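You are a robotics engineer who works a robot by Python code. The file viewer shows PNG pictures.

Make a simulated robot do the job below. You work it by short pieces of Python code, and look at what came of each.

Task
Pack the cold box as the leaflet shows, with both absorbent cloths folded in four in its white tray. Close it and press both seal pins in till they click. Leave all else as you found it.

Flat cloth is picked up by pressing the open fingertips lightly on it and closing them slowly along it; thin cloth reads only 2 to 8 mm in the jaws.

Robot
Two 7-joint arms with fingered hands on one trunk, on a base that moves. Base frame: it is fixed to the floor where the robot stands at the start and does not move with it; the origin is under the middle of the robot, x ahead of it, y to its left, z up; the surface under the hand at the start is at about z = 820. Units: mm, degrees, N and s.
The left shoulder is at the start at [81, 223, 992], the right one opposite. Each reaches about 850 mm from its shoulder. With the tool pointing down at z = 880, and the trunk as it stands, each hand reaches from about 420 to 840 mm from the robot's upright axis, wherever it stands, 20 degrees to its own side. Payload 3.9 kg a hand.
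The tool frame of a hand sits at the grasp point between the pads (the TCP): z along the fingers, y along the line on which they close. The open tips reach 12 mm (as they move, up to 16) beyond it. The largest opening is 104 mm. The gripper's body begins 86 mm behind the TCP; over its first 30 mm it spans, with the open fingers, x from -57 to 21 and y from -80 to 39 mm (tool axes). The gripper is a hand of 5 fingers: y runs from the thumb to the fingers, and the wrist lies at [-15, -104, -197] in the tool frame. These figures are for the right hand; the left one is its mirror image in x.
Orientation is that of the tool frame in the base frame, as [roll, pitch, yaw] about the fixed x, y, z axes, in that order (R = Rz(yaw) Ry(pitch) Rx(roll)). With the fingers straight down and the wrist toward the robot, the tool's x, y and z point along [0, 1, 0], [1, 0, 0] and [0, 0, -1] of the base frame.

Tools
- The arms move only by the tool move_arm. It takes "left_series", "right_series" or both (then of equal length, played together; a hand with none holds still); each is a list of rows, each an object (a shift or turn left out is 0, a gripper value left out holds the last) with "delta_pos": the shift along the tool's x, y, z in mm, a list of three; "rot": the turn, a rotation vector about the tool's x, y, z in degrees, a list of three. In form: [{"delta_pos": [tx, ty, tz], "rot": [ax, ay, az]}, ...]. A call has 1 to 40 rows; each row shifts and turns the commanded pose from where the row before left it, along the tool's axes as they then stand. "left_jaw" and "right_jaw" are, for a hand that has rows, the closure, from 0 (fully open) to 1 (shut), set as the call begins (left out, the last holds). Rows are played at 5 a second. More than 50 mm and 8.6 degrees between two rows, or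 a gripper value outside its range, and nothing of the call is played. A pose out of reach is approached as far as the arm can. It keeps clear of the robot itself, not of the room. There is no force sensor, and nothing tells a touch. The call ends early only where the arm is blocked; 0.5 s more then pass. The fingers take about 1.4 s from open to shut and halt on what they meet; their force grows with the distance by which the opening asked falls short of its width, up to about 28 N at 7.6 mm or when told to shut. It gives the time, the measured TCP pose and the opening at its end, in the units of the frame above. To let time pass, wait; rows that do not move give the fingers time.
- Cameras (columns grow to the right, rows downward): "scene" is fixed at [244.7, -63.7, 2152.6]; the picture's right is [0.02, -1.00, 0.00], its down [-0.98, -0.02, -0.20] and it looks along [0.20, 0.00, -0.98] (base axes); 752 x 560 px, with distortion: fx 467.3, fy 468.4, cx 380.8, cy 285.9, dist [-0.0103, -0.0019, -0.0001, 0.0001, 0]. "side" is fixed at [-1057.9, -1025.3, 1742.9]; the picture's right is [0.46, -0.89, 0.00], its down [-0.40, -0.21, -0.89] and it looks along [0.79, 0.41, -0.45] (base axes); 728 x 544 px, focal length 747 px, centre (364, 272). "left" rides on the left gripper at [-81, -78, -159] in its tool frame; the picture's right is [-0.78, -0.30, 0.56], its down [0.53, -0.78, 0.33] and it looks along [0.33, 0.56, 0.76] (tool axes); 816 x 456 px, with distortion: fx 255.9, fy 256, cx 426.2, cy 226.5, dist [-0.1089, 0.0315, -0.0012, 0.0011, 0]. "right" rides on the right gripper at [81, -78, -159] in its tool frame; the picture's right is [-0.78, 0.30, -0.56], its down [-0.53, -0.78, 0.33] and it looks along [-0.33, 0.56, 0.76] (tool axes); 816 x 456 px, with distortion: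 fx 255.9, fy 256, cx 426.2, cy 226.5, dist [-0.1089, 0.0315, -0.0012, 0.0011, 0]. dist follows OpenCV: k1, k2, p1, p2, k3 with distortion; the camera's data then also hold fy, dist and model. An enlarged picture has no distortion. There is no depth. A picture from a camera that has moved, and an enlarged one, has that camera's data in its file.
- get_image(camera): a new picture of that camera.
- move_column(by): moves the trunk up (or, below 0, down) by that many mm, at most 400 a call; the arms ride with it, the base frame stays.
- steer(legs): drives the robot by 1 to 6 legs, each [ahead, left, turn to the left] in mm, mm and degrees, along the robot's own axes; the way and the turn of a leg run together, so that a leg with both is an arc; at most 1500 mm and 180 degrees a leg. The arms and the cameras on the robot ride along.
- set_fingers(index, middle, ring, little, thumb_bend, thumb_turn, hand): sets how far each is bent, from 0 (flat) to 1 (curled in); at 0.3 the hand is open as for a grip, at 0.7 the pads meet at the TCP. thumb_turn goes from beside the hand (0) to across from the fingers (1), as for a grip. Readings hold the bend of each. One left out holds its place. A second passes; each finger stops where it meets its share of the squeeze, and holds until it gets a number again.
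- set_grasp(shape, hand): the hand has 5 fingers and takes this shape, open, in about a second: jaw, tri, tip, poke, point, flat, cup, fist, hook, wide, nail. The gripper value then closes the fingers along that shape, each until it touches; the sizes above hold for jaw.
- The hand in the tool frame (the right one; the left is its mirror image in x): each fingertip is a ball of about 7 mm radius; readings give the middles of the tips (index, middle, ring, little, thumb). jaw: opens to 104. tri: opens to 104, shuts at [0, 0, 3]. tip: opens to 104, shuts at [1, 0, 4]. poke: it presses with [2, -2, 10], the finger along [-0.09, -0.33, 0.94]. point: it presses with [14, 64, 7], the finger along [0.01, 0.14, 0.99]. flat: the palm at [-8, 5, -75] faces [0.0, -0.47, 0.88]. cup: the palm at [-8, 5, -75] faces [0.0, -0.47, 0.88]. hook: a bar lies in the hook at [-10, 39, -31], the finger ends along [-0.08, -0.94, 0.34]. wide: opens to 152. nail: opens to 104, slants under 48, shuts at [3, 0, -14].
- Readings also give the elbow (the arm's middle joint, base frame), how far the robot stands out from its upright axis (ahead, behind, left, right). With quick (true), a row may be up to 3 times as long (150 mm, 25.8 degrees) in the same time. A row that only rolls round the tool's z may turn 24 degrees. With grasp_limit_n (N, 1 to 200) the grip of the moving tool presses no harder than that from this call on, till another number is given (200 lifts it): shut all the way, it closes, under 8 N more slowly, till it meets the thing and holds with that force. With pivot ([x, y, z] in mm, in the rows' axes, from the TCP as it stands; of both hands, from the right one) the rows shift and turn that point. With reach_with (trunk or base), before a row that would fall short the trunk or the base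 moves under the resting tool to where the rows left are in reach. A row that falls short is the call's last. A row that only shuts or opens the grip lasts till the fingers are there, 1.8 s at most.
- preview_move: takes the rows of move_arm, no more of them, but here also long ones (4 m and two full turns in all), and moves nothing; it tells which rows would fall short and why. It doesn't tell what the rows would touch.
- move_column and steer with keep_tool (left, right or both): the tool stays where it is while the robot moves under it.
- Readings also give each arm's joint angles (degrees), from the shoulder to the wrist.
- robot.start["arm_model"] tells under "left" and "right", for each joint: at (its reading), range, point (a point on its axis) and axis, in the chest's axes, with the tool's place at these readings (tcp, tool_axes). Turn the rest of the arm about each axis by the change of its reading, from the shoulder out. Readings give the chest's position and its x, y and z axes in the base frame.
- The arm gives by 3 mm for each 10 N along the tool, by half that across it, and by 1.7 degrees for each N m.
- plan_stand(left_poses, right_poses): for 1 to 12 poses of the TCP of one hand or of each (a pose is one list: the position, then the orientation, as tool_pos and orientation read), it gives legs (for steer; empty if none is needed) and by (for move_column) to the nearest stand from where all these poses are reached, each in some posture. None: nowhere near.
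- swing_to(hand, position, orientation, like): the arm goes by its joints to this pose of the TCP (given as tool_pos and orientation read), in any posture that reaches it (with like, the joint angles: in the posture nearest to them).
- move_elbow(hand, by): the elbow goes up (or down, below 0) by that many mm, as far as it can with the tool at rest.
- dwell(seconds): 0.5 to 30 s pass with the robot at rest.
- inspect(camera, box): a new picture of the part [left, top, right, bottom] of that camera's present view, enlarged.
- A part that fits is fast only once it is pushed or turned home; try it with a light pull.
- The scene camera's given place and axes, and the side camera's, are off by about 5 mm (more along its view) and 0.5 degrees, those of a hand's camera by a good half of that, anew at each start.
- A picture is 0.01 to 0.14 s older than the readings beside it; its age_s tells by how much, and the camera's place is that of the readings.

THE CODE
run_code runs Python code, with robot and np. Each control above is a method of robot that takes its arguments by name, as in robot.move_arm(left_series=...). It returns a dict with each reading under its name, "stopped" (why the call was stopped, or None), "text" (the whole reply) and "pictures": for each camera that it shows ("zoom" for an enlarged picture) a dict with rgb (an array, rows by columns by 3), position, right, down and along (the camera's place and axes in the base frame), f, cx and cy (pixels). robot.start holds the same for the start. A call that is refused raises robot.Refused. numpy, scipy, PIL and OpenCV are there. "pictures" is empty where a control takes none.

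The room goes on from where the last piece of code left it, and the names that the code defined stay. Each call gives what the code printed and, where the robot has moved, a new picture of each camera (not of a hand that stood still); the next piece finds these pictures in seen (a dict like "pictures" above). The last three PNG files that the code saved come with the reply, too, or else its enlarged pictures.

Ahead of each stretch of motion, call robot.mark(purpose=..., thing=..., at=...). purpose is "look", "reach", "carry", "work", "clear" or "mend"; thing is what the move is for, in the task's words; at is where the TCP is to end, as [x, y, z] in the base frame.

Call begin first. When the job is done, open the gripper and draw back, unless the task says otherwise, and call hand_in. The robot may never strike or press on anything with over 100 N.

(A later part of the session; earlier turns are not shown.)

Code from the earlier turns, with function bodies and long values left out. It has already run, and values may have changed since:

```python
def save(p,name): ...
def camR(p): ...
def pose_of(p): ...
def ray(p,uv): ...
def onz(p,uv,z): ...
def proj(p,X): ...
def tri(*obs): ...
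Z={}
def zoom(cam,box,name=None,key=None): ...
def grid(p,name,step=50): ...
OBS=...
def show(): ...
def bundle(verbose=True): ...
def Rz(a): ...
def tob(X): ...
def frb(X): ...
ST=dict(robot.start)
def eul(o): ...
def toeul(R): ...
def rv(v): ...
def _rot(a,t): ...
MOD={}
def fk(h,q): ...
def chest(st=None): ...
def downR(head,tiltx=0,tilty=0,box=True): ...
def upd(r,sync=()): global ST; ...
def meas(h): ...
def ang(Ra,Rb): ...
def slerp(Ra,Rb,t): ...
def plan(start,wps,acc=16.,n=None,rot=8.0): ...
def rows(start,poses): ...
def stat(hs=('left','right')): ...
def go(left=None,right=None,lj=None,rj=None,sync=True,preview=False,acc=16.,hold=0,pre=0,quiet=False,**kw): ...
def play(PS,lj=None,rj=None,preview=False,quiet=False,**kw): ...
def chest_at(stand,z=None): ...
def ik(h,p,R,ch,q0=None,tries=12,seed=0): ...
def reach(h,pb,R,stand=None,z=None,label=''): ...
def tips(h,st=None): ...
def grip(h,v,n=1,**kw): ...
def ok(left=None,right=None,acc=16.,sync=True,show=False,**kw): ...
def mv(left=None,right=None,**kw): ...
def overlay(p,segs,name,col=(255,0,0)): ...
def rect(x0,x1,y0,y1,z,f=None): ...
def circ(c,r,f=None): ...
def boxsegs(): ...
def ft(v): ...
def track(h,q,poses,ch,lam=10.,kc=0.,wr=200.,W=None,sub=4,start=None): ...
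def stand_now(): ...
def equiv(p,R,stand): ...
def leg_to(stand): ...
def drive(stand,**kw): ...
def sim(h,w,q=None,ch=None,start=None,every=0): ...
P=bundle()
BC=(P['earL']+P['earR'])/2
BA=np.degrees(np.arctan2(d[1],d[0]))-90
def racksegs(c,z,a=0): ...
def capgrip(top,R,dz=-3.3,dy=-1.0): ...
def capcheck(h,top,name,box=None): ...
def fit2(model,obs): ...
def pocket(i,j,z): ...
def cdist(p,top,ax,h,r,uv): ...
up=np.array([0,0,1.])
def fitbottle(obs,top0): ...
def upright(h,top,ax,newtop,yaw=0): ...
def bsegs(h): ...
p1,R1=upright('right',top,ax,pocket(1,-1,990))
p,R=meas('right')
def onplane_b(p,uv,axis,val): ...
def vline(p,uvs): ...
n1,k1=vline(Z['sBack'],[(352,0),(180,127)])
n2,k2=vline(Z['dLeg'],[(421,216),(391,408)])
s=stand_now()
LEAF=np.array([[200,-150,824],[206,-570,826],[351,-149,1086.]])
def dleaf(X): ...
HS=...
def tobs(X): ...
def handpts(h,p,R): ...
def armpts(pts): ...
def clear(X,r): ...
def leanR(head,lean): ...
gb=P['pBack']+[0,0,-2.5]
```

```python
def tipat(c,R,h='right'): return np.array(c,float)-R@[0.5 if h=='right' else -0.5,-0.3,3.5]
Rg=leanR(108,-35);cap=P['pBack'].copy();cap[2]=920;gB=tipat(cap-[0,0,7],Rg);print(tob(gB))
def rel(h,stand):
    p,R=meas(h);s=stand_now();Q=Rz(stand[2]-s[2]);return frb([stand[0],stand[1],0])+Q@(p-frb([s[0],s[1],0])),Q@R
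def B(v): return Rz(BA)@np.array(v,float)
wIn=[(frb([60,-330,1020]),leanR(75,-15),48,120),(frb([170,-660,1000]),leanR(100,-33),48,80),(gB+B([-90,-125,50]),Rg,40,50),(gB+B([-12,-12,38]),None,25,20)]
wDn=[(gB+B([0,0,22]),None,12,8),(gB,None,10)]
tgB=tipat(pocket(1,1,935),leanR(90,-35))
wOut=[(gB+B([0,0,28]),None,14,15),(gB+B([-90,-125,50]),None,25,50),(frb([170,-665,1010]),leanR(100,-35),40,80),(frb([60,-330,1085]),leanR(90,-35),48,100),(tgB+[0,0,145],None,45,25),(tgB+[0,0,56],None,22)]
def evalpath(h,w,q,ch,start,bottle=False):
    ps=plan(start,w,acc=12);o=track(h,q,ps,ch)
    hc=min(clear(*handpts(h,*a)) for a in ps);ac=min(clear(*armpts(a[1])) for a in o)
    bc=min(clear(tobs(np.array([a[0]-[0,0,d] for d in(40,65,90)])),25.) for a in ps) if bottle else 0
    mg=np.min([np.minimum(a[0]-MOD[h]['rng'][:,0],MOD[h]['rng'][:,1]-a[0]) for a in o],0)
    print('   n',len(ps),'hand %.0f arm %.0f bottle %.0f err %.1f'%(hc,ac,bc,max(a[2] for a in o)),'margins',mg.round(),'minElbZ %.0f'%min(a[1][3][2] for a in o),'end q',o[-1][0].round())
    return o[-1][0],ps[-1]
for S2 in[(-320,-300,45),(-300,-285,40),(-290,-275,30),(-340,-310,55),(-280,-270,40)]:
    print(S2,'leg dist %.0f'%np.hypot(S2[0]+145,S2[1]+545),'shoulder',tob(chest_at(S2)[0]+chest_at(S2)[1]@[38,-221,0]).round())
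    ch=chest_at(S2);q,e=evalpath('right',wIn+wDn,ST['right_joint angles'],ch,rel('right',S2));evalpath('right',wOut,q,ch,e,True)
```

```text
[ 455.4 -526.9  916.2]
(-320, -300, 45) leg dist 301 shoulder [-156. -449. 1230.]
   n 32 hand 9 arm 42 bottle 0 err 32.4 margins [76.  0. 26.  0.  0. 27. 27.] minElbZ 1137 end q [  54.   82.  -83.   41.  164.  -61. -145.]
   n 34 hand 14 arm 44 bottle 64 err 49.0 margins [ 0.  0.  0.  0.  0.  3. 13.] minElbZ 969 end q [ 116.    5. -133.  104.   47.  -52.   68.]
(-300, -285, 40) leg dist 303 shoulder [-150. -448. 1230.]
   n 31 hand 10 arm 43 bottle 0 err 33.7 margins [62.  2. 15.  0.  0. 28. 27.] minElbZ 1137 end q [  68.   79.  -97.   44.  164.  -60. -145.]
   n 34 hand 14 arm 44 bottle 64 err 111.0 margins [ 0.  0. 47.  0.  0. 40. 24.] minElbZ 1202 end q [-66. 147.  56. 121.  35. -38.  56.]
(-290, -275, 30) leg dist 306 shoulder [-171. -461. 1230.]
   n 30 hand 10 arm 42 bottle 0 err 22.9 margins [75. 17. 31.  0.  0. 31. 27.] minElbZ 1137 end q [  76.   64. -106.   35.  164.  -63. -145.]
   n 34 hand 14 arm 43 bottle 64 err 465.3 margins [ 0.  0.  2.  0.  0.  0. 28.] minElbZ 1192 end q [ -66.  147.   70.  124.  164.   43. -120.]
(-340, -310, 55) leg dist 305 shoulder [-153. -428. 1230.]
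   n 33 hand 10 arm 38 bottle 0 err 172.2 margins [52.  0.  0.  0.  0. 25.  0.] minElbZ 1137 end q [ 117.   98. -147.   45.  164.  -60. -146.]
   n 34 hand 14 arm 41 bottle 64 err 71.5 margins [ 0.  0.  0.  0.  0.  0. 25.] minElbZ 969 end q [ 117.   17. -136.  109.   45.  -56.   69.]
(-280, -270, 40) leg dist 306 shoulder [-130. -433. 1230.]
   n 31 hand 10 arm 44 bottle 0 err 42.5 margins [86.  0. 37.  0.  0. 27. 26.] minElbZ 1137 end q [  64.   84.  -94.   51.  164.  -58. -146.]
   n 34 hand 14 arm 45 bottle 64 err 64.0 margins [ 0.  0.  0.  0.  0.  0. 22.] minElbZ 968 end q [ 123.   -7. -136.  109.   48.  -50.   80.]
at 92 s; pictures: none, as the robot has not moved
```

```python
S2=(-290,-275,35);ch=chest_at(S2)
for q,pts in sorted(ik('right',gB,Rg,ch,tries=30),key=lambda a:a[1][3][2]):
    print(q.round(),tob(pts[3]).round(),round(clear(*armpts(pts))))
ps=plan(rel('right',S2),wIn+wDn,acc=12);o=track('right',ST['right_joint angles'],ps,ch)
for a,b in zip(ps,o):
    X,r=handpts('right',*a);d=dleaf(X)-r;print(tob(a[0]).round(),d.argmin(),round(d.min()),b[0].round(),tob(b[1][3]).round(),round(b[2]))
```

```text
[  38.   44.   37.   42.   53.  -95. -133.] [ 107. -556. 1063.] 24
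[  37.   46.   33.   42.   58.  -94. -132.] [ 104. -565. 1064.] 27
[  44.   40.   49.   43.   37. -100. -138.] [ 117. -531. 1065.] 17
[  35.   48.   27.   42.   66.  -91. -131.] [ 100. -578. 1067.] 30
[  33.   51.   20.   42.   74.  -88. -129.] [  97. -590. 1072.] 32
[  32.   53.   15.   42.   80.  -86. -129.] [  95. -599. 1077.] 34
[  31.   54.   12.   42.   83.  -84. -129.] [  93. -604. 1081.] 35
[  31.   55.   10.   42.   85.  -83. -129.] [  93. -608. 1083.] 36
[  55.   35.   70.   43.    7. -104. -148.] [ 138. -492. 1087.] 7
[  31.   57.    4.   42.   91.  -81. -129.] [  92. -615. 1090.] 37
[  31.   58.    3.   42.   93.  -80. -129.] [  91. -617. 1092.] 38
[  31.   59.   -0.   42.   96.  -79. -129.] [  91. -621. 1095.] 39
[  31.   60.   -4.   42.   99.  -78. -129.] [  91. -625. 1101.] 39
[  31.   63.  -12.   42.  107.  -75. -130.] [  91. -632. 1111.] 41
[  32.   64.  -16.   42.  110.  -74. -130.] [  91. -635. 1116.] 42
[  33.   65.  -19.   42.  113.  -73. -130.] [  91. -638. 1120.] 42
[  33.   65.  -19.   42.  113.  -72. -130.] [  91. -638. 1120.] 42
[ 33.  65. -20.  42. -67.  73.  50.] [  91. -638. 1121.] 42
[ 34.  66. -24.  42. -64.  71.  49.] [  92. -640. 1126.] 42
[  38.   69.  -35.   42.  125.  -69. -133.] [  94. -644. 1139.] 43
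[  41.   70.  -43.   42.  130.  -67. -134.] [  95. -646. 1147.] 43
[  42.   71.  -46.   42.  132.  -66. -135.] [  96. -647. 1151.] 43
[  45.   71.  -51.   42.  135.  -66. -135.] [  97. -647. 1155.] 43
[  52.   73.  -65.   42.  143.  -64. -138.] [ 100. -648. 1167.] 43
[  93.   69. -142.   42.    8.   60.   26.] [ 124. -624. 1223.] 42
[ 127.   10. 1013.] 5 193 [ 71.  22. -73. 104.  37. -84.  58.] [ 149. -369. 1137.] 0
[ 123.   -9. 1014.] 5 183 [ 71.  25. -73. 109.  37. -84.  57.] [ 153. -384. 1137.] 0
[ 118.  -39. 1014.] 5 171 [ 70.  30. -73. 115.  39. -85.  57.] [ 158. -410. 1138.] 0
[ 109.  -80. 1015.] 5 160 [ 70.  36. -73. 123.  40. -86.  55.] [ 161. -446. 1141.] 0
[ 100. -126. 1016.] 5 157 [ 69.  44. -72. 132.  42. -85.  53.] [ 160. -489. 1147.] 0
[  91. -172. 1017.] 5 165 [ 68.  52. -72. 139.  44. -84.  51.] [ 153. -536. 1156.] 0
[  82. -217. 1018.] 5 175 [ 68.  61. -70. 144.  49. -80.  45.] [ 140. -582. 1170.] 7
[  76. -264. 1018.] 5 183 [ 66.  71. -68. 144.  60. -72.  33.] [ 114. -634. 1190.] 21
[  75. -310. 1018.] 5 187 [ 61.  87. -64. 144.  71. -58.  17.] [  62. -696. 1221.] 30
[  78. -357. 1017.] 5 187 [ 54. 105. -64. 144.  82. -40.  -5.] [ -11. -741. 1278.] 30
[  86. -403. 1015.] 0 181 [ 51. 120. -71. 144.  97. -25. -32.] [ -77. -754. 1329.] 23
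[  99. -448. 1013.] 0 171 [ 57. 129. -82. 144. 108. -22. -56.] [-132. -760. 1336.] 10
[ 114. -492. 1010.] 0 159 [ 67. 135. -91. 141. 115. -27. -74.] [-177. -767. 1316.] 0
[ 129. -536. 1007.] 6 146 [ 77. 138. -96. 133. 123. -38. -92.] [-204. -771. 1280.] 0
[ 144. -581. 1005.] 0 134 [  84.  139.  -99.  124.  128.  -47. -105.] [-214. -772. 1254.] 0
[ 164. -621. 1001.] 0 118 [  88.  137. -100.  113.  132.  -55. -115.] [-206. -774. 1234.] 0
[ 197. -648.  995.] 0 97 [  92.  132. -101.  102.  134.  -61. -122.] [-175. -778. 1221.] 0
[ 236. -657.  989.] 0 72 [  95.  125. -104.   93.  135.  -64. -127.] [-134. -777. 1213.] 0
[ 274. -656.  982.] 0 51 [  97.  118. -106.   84.  137.  -65. -130.] [ -93. -772. 1209.] 0
[ 313. -654.  975.] 5 45 [ 100.  110. -111.   74.  140.  -67. -134.] [ -50. -761. 1208.] 0
[ 348. -648.  969.] 1 35 [ 102.  102. -116.   65.  145.  -68. -139.] [  -9. -744. 1212.] 0
[ 375. -632.  965.] 1 30 [ 102.   96. -121.   59.  151.  -67. -142.] [  21. -727. 1218.] 0
[ 392. -613.  962.] 2 27 [ 102.   92. -123.   57.  155.  -65. -142.] [  41. -714. 1222.] 0
[ 406. -593.  960.] 2 18 [ 101.   88. -124.   56.  157.  -63. -142.] [  56. -702. 1225.] 0
[ 420. -573.  958.] 10 10 [  99.   85. -125.   54.  160.  -62. -143.] [  70. -689. 1227.] 0
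[ 434. -553.  956.] 10 12 [  97.   81. -125.   52.  163.  -61. -143.] [  85. -674. 1228.] 0
[ 446. -537.  950.] 11 22 [  91.   78. -120.   49.  164.  -60. -142.] [  97. -661. 1223.] 0
[ 452. -530.  942.] 11 25 [  85.   76. -114.   47.  164.  -60. -143.] [ 104. -652. 1216.] 0
[ 455. -527.  933.] 11 29 [  81.   75. -110.   45.  164.  -61. -143.] [ 108. -646. 1208.] 0
[ 455. -527.  923.] 11 34 [  77.   74. -106.   43.  164.  -61. -144.] [ 109. -644. 1201.] 0
[ 455. -527.  916.] 11 37 [  74.   73. -104.   42.  164.  -61. -145.] [ 110. -642. 1196.] 0
at 92 s; pictures: none, as the robot has not moved
```

```python
sd=dict(seen['side'],name='side');s=stand_now()
def relpt(uv,yrel):
    c,d=ray(sd,uv);c=Rz(-s[2])@(tob(c)-[s[0],s[1],0]);d=Rz(-s[2]-BA)@d;return (c+d*(yrel-c[1])/d[1]).round()
print('waist disc',relpt((208,389),-120),'disc front',relpt((232,375),-120),'link front',relpt((193,425),-70),relpt((160,505),-70),'chest front low',relpt((251,310),-140))
Rg=leanR(110,-33);gB=tipat(cap-[0,0,7],Rg);print(tob(gB))
pre=(frb([200,-690,985]),leanR(105,-33))
wIn=[(gB+B([-40,-125,24]),Rg,40,50),(gB+B([0,-45,22]),None,25,30),(gB+B([0,0,21]),None,16)]
wDn=[(gB,None,10)]
wOut=[(gB+B([0,0,14]),None,10,8),(gB+B([0,-45,18]),None,20,30),(gB+B([-40,-125,24]),None,30,50),(pre[0],pre[1],40)]
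for S2 in[(-235,-250,20),(-260,-260,28),(-290,-275,35)]:
    ch=chest_at(S2);print(S2,'leg dist %.0f'%np.hypot(S2[0]+145,S2[1]+545),'shoulder',tob(ch[0]+ch[1]@[38,-221,0]).round())
    pp,RR=equiv(*pre,S2);print(' pre at S1',tob(pp))
    w0=[(frb([20,-330,1020]),leanR(45,-12),48,200),(pp,RR,48)]
    q,e=evalpath('right',w0,ST['right_joint angles'],chest(),meas('right'))
    q,e=evalpath('right',wIn+wDn,q,ch,pre);q,e=evalpath('right',wOut,q,ch,e,True)
```

```text
waist disc [ -26. -120.  926.] disc front [  29. -120.  929.] link front [-38. -70. 821.] [-131.  -70.  678.] chest front low [  70. -140. 1063.]
[ 455.6 -526.9  916.2]
(-235, -250, 20) leg dist 308 shoulder [-150. -454. 1230.]
 pre at S1 [-222.3 -621.7  985. ]
   n 18 hand 207 arm 387 bottle 0 err 0.2 margins [95. 32. 51. 28. 16. 32. 31.] minElbZ 1138 end q [  75.  115.  -96.   93.  148.  -63. -141.]
   n 16 hand 34 arm 43 bottle 0 err 0.2 margins [92. 34. 50. 30. 12. 37. 25.] minElbZ 1181 end q [  75.   58.  -96.   41.  151.  -65. -140.]
   n 14 hand 38 arm 45 bottle 82 err 0.2 margins [93. 33. 51. 30. 12. 37. 25.] minElbZ 1184 end q [  75.  114.  -96.   92.  147.  -64. -141.]
(-260, -260, 28) leg dist 307 shoulder [-147. -450. 1230.]
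 pre at S1 [-276.7 -654.4  985. ]
   n 19 hand 208 arm 387 bottle 0 err 0.2 margins [86. 24. 45. 25. 20. 32. 33.] minElbZ 1138 end q [  84.  123. -102.   93.  144.  -65. -139.]
   n 16 hand 34 arm 43 bottle 0 err 0.2 margins [84. 26. 36. 31.  0. 39. 21.] minElbZ 1198 end q [  80.   66. -110.   41.  163.  -64. -144.]
   n 14 hand 38 arm 45 bottle 82 err 0.2 margins [84. 25. 36. 31.  0. 38. 21.] minElbZ 1199 end q [  83.  122. -101.   92.  144.  -66. -139.]
(-290, -275, 35) leg dist 306 shoulder [-155. -450. 1230.]
 pre at S1 [-318.  -679.2  985. ]
   n 20 hand 208 arm 387 bottle 0 err 0.2 margins [81. 17. 44. 23. 23. 32. 35.] minElbZ 1138 end q [  89.  130. -103.   92.  141.  -67. -137.]
   n 16 hand 34 arm 41 bottle 0 err 0.1 margins [75. 20. 28. 25.  0. 36. 21.] minElbZ 1190 end q [  73.   71. -101.   37.  161.  -66. -144.]
   n 14 hand 38 arm 43 bottle 82 err 0.2 margins [95. 21. 45. 24.  0. 36. 21.] minElbZ 1190 end q [  70.  126. -100.   91.  158.  -61. -148.]
at 92 s; pictures: none, as the robot has not moved
```

```python
S2=(-235,-250,20);pp,RR=equiv(*pre,S2)
w0=[(frb([20,-330,1020]),leanR(45,-12),48,200),(pp,RR,48)]
robot.mark(purpose='reach',thing='vaccine bottle behind the leaflet',at=gB.round().tolist())
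assert ok(right=w0)
r=upd(robot.set_grasp(shape='tip',hand='right'))
r=mv(right=w0,rj=0.55,acc=12)
r=drive(S2)
overlay(zoom('right',[250,60,650,400],None,'r20'),[circ(cap,11,np.array),[frb(v) for v in (LEAF[0],LEAF[1],LEAF[1]+LEAF[2]-LEAF[0],LEAF[2],LEAF[0])]],'a.png')
```

```text
right base [ -38.2 -753.   983.8] box [-223.6 -621.7  983.8] ori [-180.    33.2  157.7] | off cmd [-1.3  0.4 -1.2] 0.4 deg | w 46.4 tip [0.52, 0.93, 0.95, 0.96, 0.53, 1.0] 
   q [76.8, 115.5, -96.8, 94.9, 146.5, -62.7, -139.7] elbow(box) [-585.3 -586.8 1258. ]
t 98.1 robot(box) [-473.   -56.1] -0.8 chest [-147.3, -138.8, 1230.5] stopped None
leg [203.3, -232.2, 20.8]
{}
left base [ 530.7  -66.9 1031.1] box [ 132.3  195.5 1031.1] ori [180.   -0.4  95.2] | off cmd [0. 0. 0.] 0.0 deg | w 39.6 tip [0.53, 0.93, 0.95, 0.96, 0.54, 1.0] 
   q [77.3, 64.6, -74.1, 111.4, 58.2, -71.0, 50.2] elbow(box) [-250.9  283.4 1200. ]
right base [ 352.6 -935.3  983.4] box [ 202.5 -688.2  983.4] ori [179.9  33.1 178.7] | off cmd [0. 0. 0.] 0.0 deg | w 46.4 tip [0.52, 0.93, 0.95, 0.96, 0.53, 1.0] 
   q [76.9, 115.5, -96.8, 94.9, 146.5, -62.7, -139.7] elbow(box) [-148.  -785.1 1258. ]
t 100.7 robot(box) [-231.2 -252.1] 20.3 chest [30.2, -401.3, 1230.5] stopped None
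at 101 s; pictures: scene, right, left, side, a.png
```

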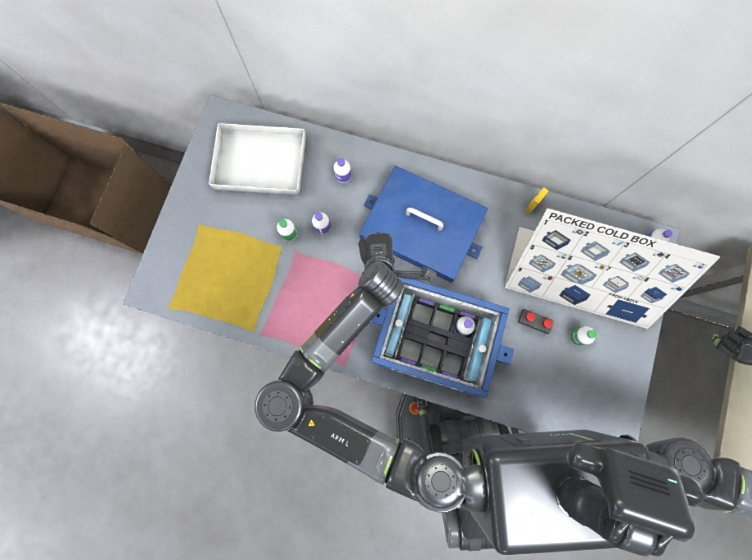

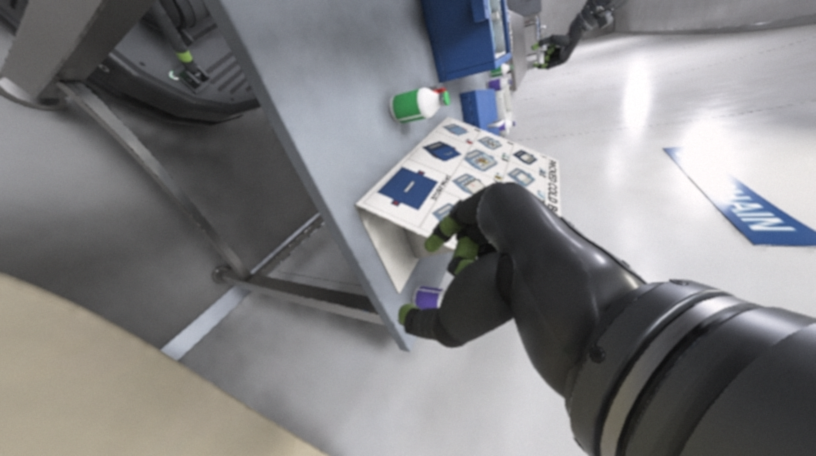

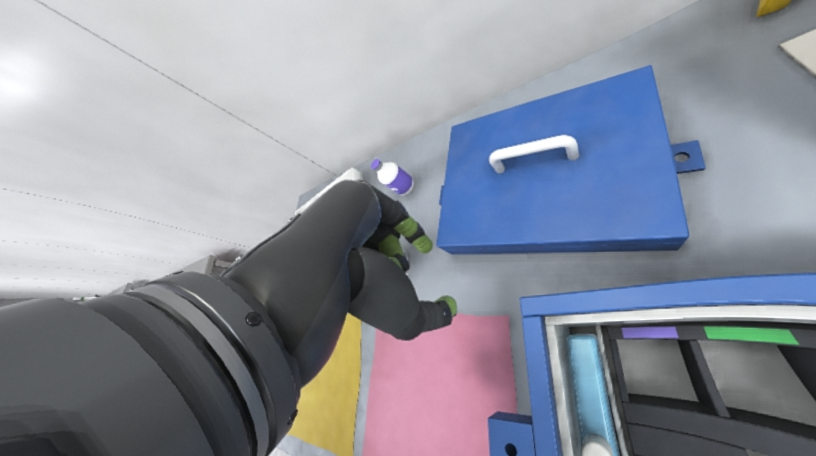

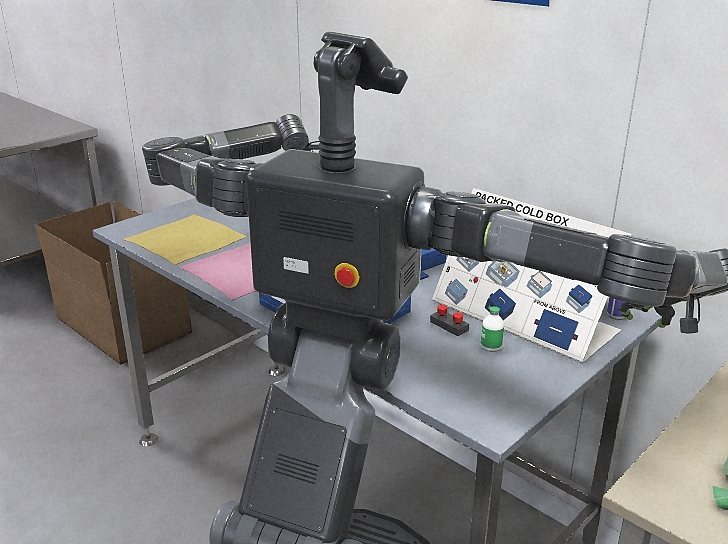

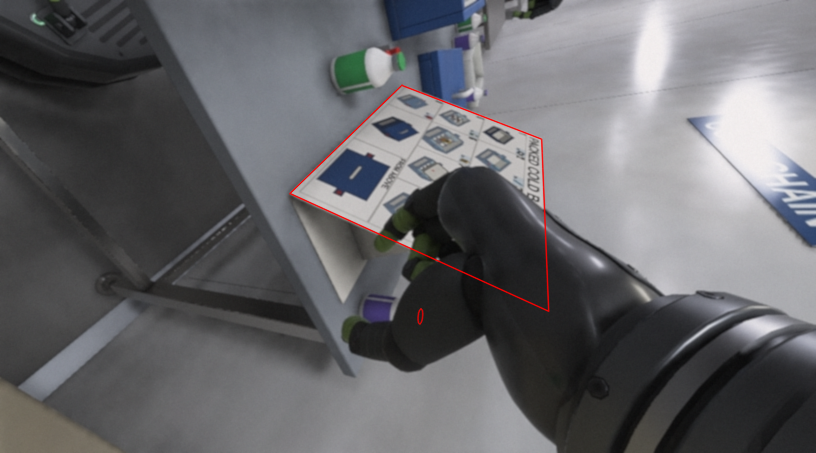

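```python
zoom('right',[350,190,480,320],'a.png','r20b');zoom('left',[420,0,816,300],'b.png','l20')
q,e=evalpath('right',wIn+wDn,ST['right_joint angles'],chest(),meas('right'));print(ok(right=wIn+wDn))
```

```text
n 16 hand 34 arm 46 bottle 0 err 0.2 margins [91. 33. 49. 36. 12. 40. 26.] minElbZ 1185 end q [  76.   60.  -98.   45.  151.  -63. -139.]
True
at 101 s; pictures: scene, side, a.png, b.png
```

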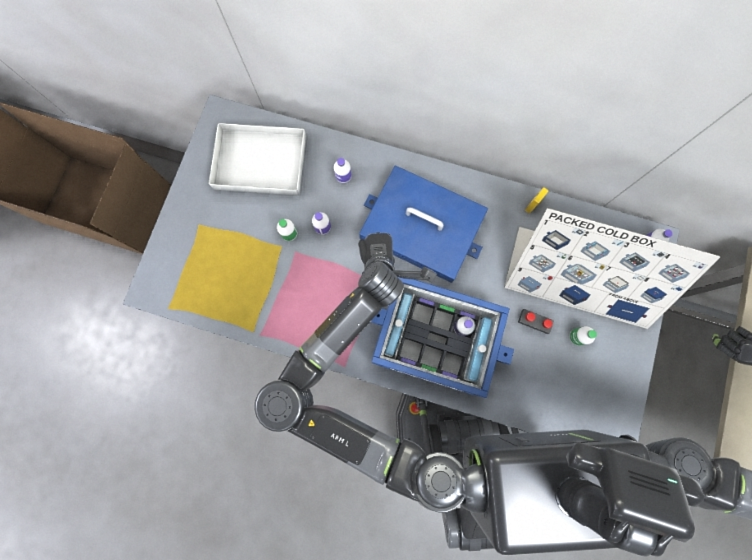

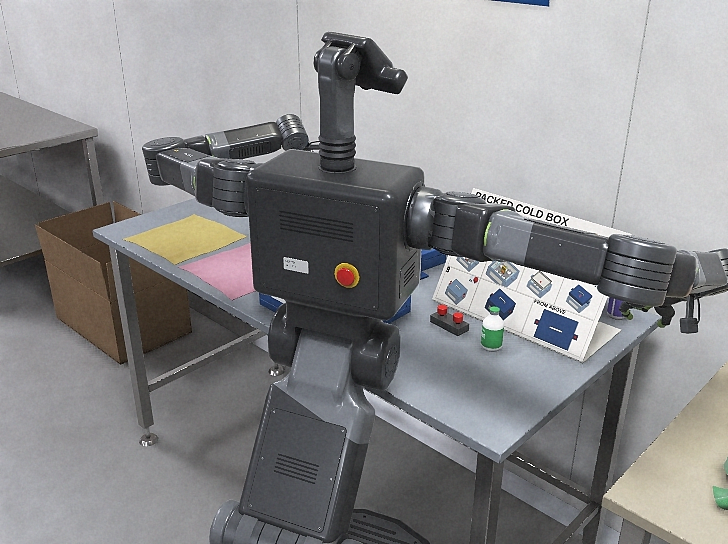

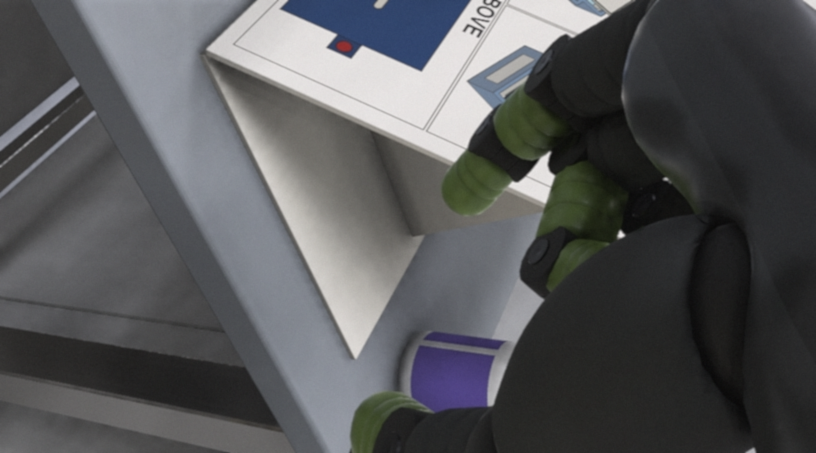

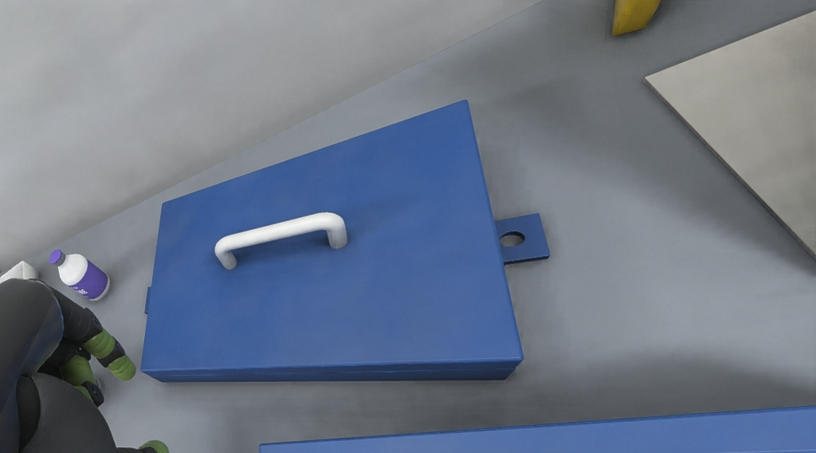

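```python
st_=tob(onz(Z['r20b'],(420,236),824));print('strut',st_)
assert st_[1]>-430
r=mv(right=wIn,acc=12)
p=capcheck('right',cap,'a.png');zoom('side',[570,240,690,330],'b.png','d21');zoom('scene',[630,200,750,290],'c.png','s21')
print(proj(p,cap))
```

```text
strut [ 394.5 -477.8  824. ]
Traceback (most recent call last):
  File "code60", line 3, in <module>
    assert st_[1]>-430
           ^^^^^^^^^^^
AssertionError
at 101 s; pictures: none, as the robot has not moved
```

```python
a=onplane_b(Z['r20b'],(420,236),1,-477.8);b_=onplane_b(Z['r20b'],(541,213),1,-477.8);print(a,b_)
E=a+np.linspace(0,2.2,60)[:,None]*(b_-a);print(E[-1])
print(min(min((np.linalg.norm(X[:,None]-E[None],axis=2).min(1)-r_).min() for X,r_ in [handpts('right',*ps_)]) for ps_ in plan(meas('right'),wIn+wDn)))
```

```text
[ 394.5 -477.8  824. ] [ 370.4 -477.8  906.1]
[ 341.6 -477.8 1004.7]
46.20018751395335
at 101 s; pictures: none, as the robot has not moved
```

```python
r=mv(right=wIn,acc=12)
p=capcheck('right',cap,'a.png');zoom('side',[570,240,690,330],'b.png','d21');zoom('scene',[630,200,750,290],'c.png','s21')
print(proj(p,cap))
```

```text
right base [ 640.3 -849.3  937.8] box [ 454.9 -525.7  937.8] ori [-180.   33. -176.] | off cmd [-0.2  1.4  0.6] 0.1 deg | w 46.4 tip [0.52, 0.93, 0.95, 0.96, 0.53, 1.0] 
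   q [72.1, 63.2, -83.5, 49.8, 139.5, -65.0, -132.2] elbow(box) [ 105.7 -669.  1180. ]
t 104.7 robot(box) [-231.2 -252.1] 20.3 chest [31.6, -400.2, 1230.3] stopped None
[[368.4 207.2]]
at 105 s; pictures: scene, right, side, a.png, b.png, c.png
```

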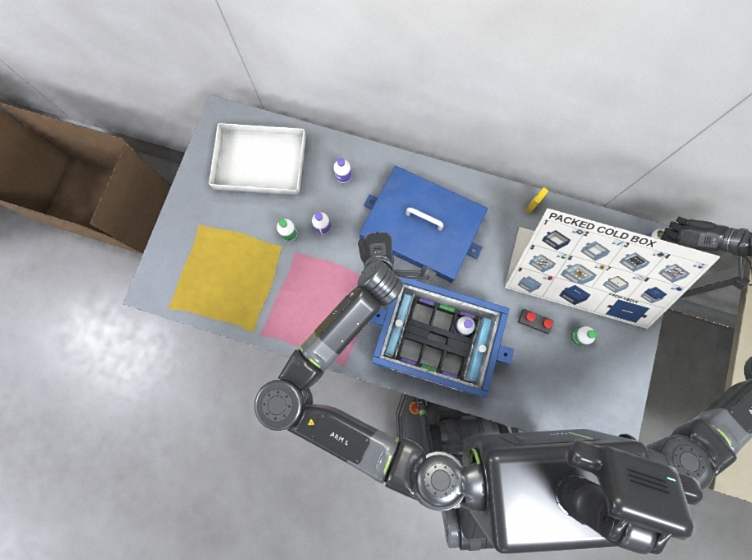

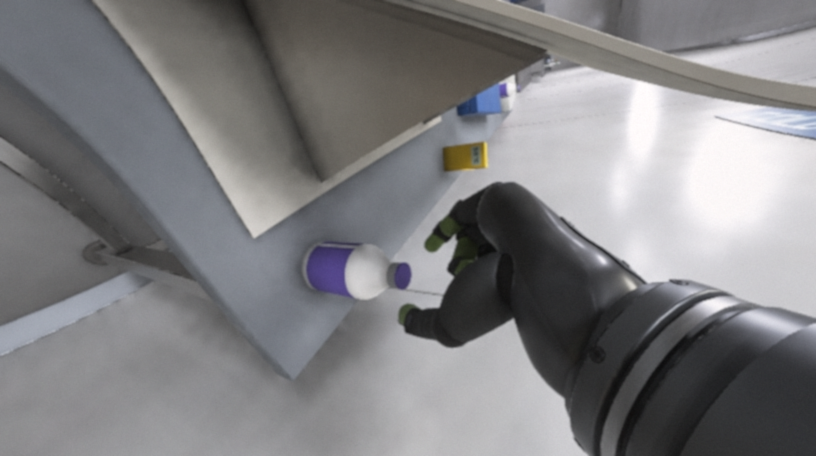

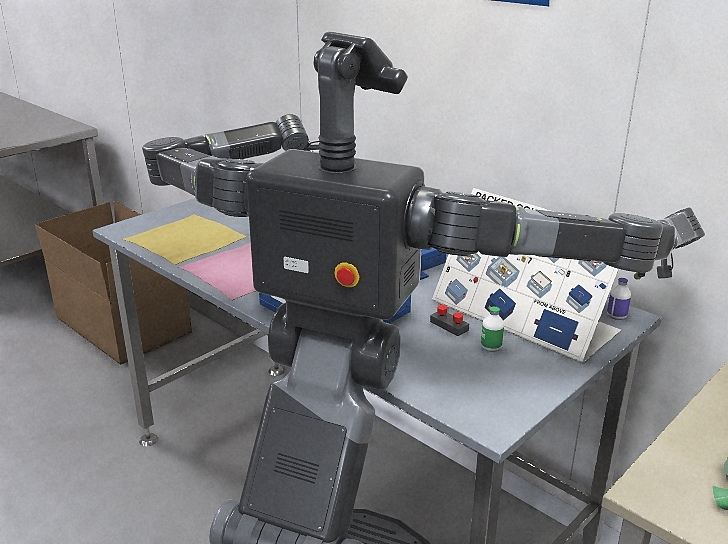

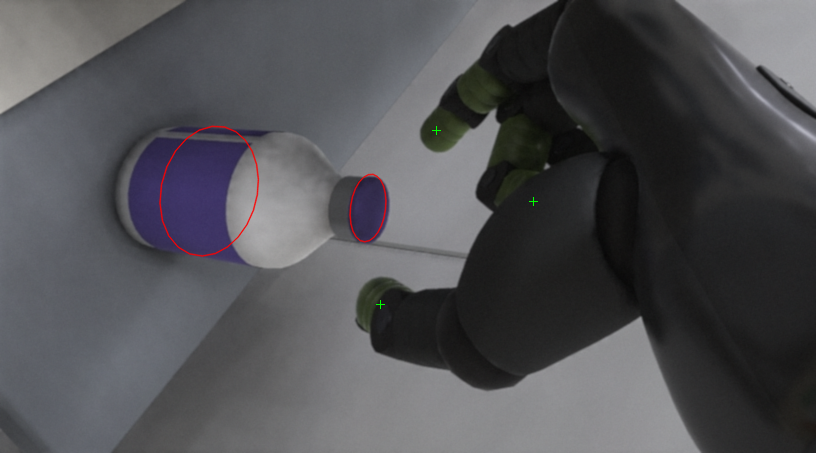

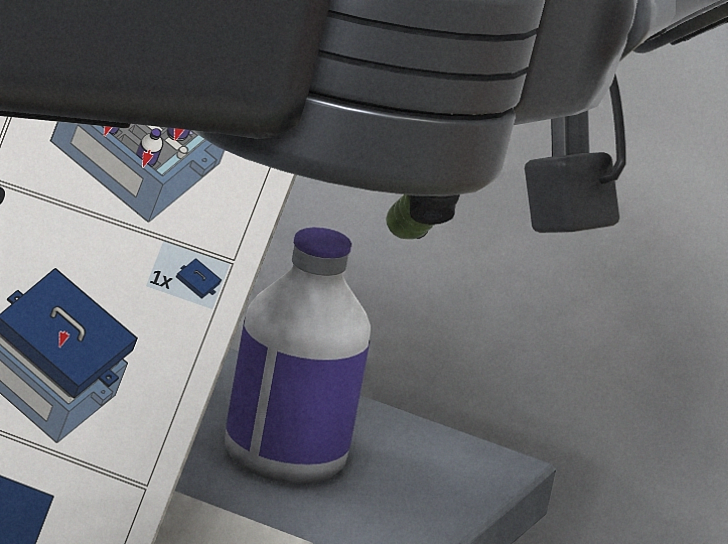

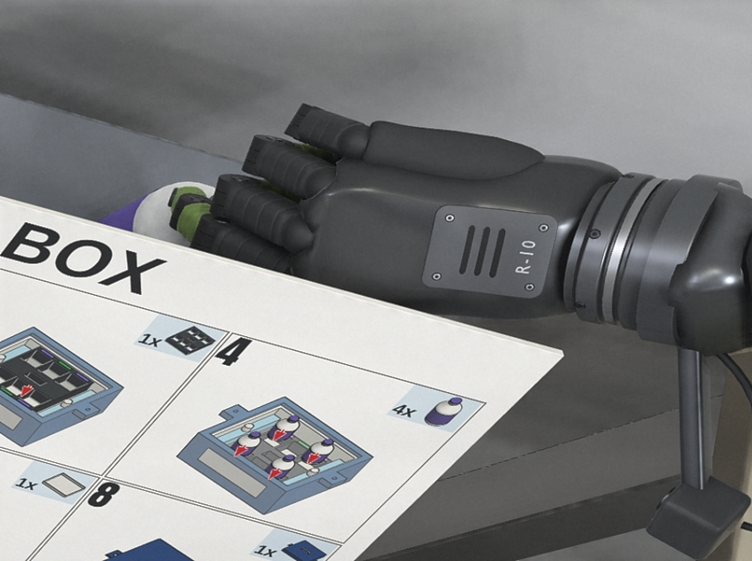

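```python
zoom('right',[425,125,505,185],'b.png','rLog')
OBS['pBack']+=[('d21',(323,241))]
r=mv(right=[(gB+[0,0,0.3],Rg,10)])
r=grip('right',1,grasp_limit_n=12)
p=capcheck('right',cap,'a.png');zoom('side',[590,255,650,300],'c.png','d22')
```

```text
right base [ 640.2 -851.1  916.9] box [ 455.3 -527.4  916.9] ori [-180.   33. -176.] | off cmd [-0.3 -0.4  0.4] 0.1 deg | w 46.4 tip [0.52, 0.93, 0.95, 0.96, 0.53, 1.0] 
   q [69.3, 61.6, -82.4, 47.0, 140.5, -64.6, -134.9] elbow(box) [ 108.2 -663.1 1170. ]
t 105.8 robot(box) [-231.2 -252.1] 20.3 chest [31.7, -400.2, 1230.3] stopped None
right w 20.0 [0.64, 0.96, 0.98, 0.99, 0.63, 1.0] [[1.2, 15.0, 3.1], [-8.7, -4.2, -52.0], [-25.4, -7.5, -60.4], [-36.8, -7.8, -66.2], [0.2, -16.7, 1.8]] pos [640.0, -851.2, 916.8] None t 108.0
at 108 s; pictures: scene, right, side, b.png, a.png, c.png
```

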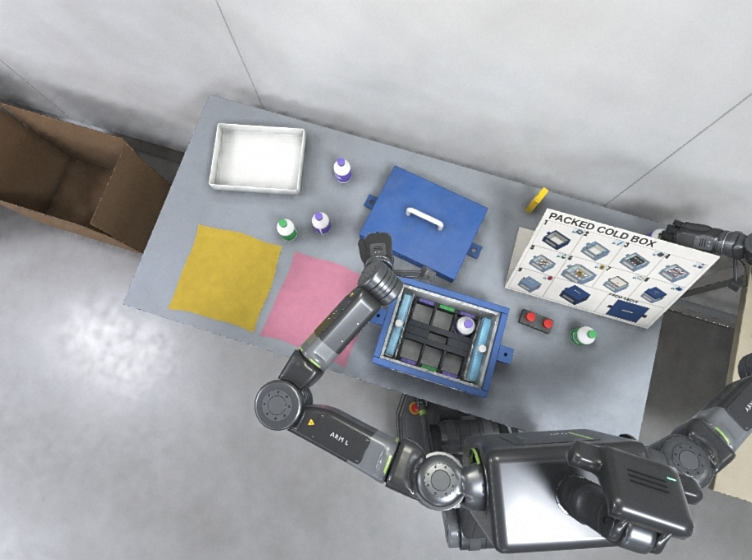

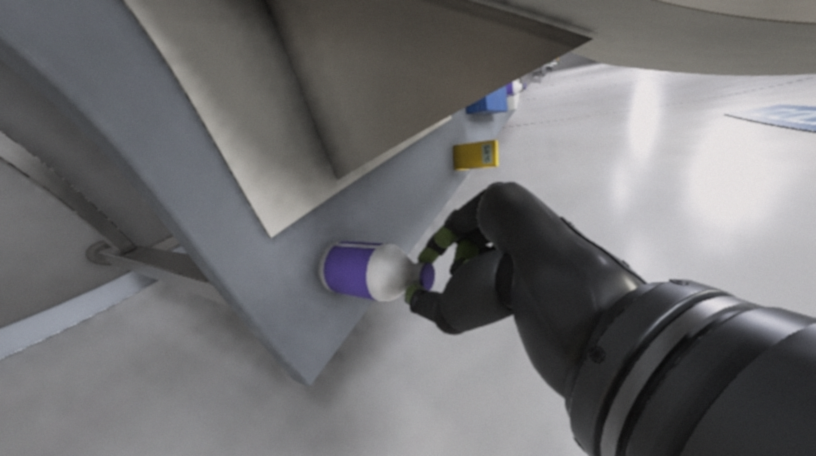

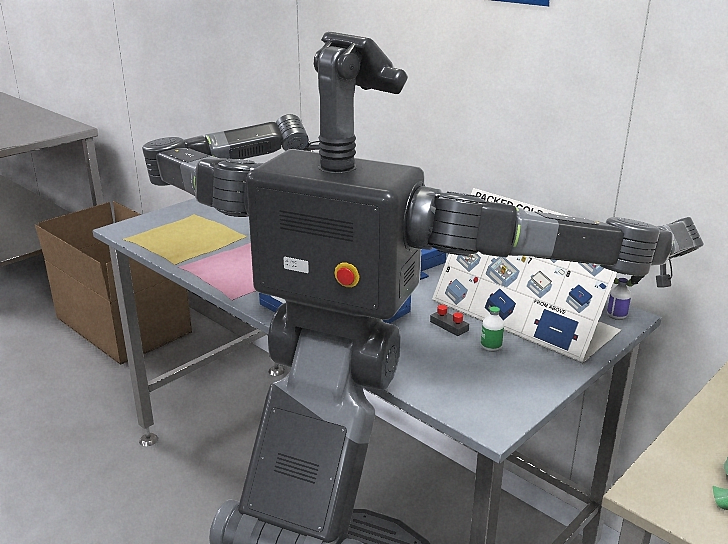

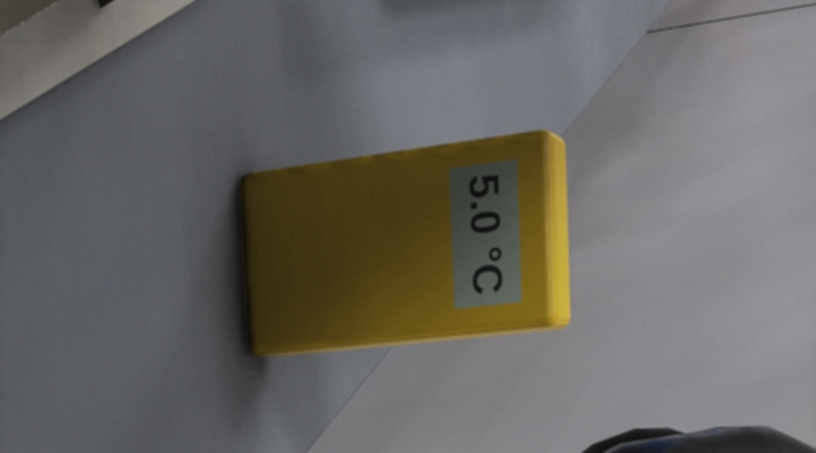

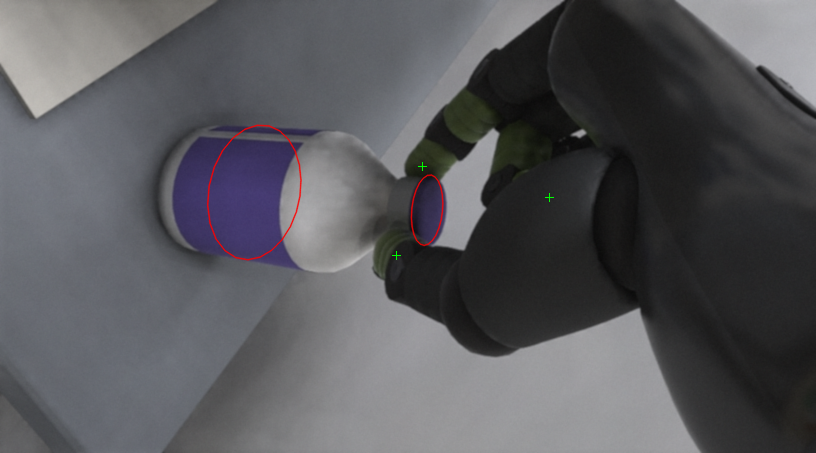

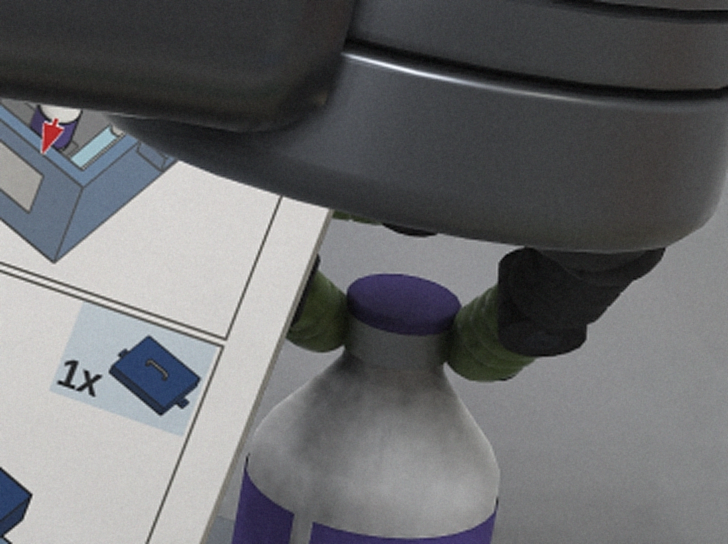

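```python
G=meas('right');HOLD=dict(top=G[1].T@(cap+[0,0,0.5]-G[0]),ax=G[1].T@up)
robot.mark(purpose='carry',thing='vaccine bottle',at=pocket(1,1,939).round().tolist())
r=mv(right=[(gB+B([0,0,14]),None,10,8),(gB+B([0,-35,18]),None,16)],acc=8);print(r['right_fingertips'])
overlay(zoom('right',[300,200,480,350],None,'r23'),bsegs('right'),'a.png')
S3=(-400,220,-25)
wOut=[(gB+B([-40,-125,24]),None,30,50),(pre[0],pre[1],40)]
q,e=evalpath('right',wOut,ST['right_joint angles'],chest(),meas('right'),True)
def relp(pose,stand,s=None):
    p,R=pose;s=stand_now() if s is None else s;Q=Rz(stand[2]-s[2]);return frb([stand[0],stand[1],0])+Q@(p-frb([s[0],s[1],0])),Q@R
e3=relp(e,S3);print(tob(e3[0]))
for hd in(45,65,85):
    Rp=leanR(hd,-33);tg=pocket(1,1,942)-Rp@HOLD['top']
    w=[(frb([-130,-250,1085]),leanR(70,-33),48,150),(tg+[0,0,145],Rp,48,25),(tg+[0,0,50],None,22),(tg,None,10)]
    o=sim('right',w,q=q,ch=chest_at(S3),start=e3,every=8)
```

```text
right base [ 630.7 -884.6  934.1] box [ 455.5 -562.2  934.1] ori [-180.   33. -176.] | off cmd [-0.1 -0.3 -0.1] 0.0 deg | w 19.8 tip [0.64, 1.0, 1.0, 1.0, 0.63, 1.0] 
   q [70.3, 62.5, -80.5, 41.9, 139.8, -70.8, -137.1] elbow(box) [ 106.1 -666.8 1175. ]
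t 109.4 robot(box) [-231.2 -252.1] 20.3 chest [31.8, -400.4, 1230.3] stopped None
[[0.9, 15.2, 3.4], [-8.5, -2.3, -59.0], [-24.8, -4.2, -65.6], [-36.3, -5.6, -69.7], [0.2, -16.7, 1.8]]
   n 12 hand 45 arm 84 bottle 82 err 0.2 margins [100.  32.  58.  38.   7.  39.  24.] minElbZ 1175 end q [  60.  115.  -89.   94.  157.  -60. -148.]
[-408.3 -394.5  985. ]
 sim right 0 [  60.  115.  -88.   95.  156.  -59. -146.] elb [-706. -219. 1291.] wr [-535. -433. 1162.] err 0.0
 sim right 8 [ 60.  78. -52. 116. 105. -55. -70.] elb [-548. -305. 1200.] wr [-252. -269. 1251.] err 0.0
 sim right 16 [ 72.  19. -71. 110.  41. -76.   4.] elb [-248. -194. 1140.] wr [ -91.   50. 1226.] err 0.1
 sim right 24 [ 61.  20. -78. 106.  27. -65.   5.] elb [-275. -189. 1081.] wr [ -91.   50. 1112.] err 0.0
  max err 0.1 min elbow z 1081 min margin [96. 32. 59. 23.  8. 37. 26.]
 sim right 0 [  60.  115.  -88.   95.  156.  -59. -146.] elb [-706. -219. 1291.] wr [-535. -433. 1162.] err 0.0
 sim right 8 [ 60.  78. -52. 115. 108. -56. -75.] elb [-546. -306. 1199.] wr [-249. -276. 1251.] err 0.0
 sim right 16 [ 72.  25. -69. 108.  58. -63. -21.] elb [-271. -219. 1143.] wr [ -80.    2. 1225.] err 0.1
 sim right 24 [ 60.  26. -75. 104.  47. -52. -23.] elb [-295. -210. 1085.] wr [ -80.    2. 1112.] err 0.0
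  max err 0.2 min elbow z 1085 min margin [96. 32. 59. 26.  8. 50. 26.]
 sim right 0 [  60.  115.  -88.   95.  156.  -59. -146.] elb [-706. -219. 1291.] wr [-535. -433. 1162.] err 0.0
 sim right 8 [ 60.  77. -52. 113. 111. -58. -79.] elb [-543. -306. 1198.] wr [-246. -283. 1251.] err 0.0
 sim right 16 [ 72.  27. -67. 100.  81. -59. -54.] elb [-279. -226. 1145.] wr [ -54.  -40. 1225.] err 0.0
 sim right 24 [ 61.  27. -73.  96.  75. -49. -60.] elb [-299. -217. 1091.] wr [ -54.  -40. 1112.] err 0.0
  max err 0.2 min elbow z 1091 min margin [96. 32. 59. 31.  8. 53. 26.]
at 109 s; pictures: scene, right, side, a.png
```

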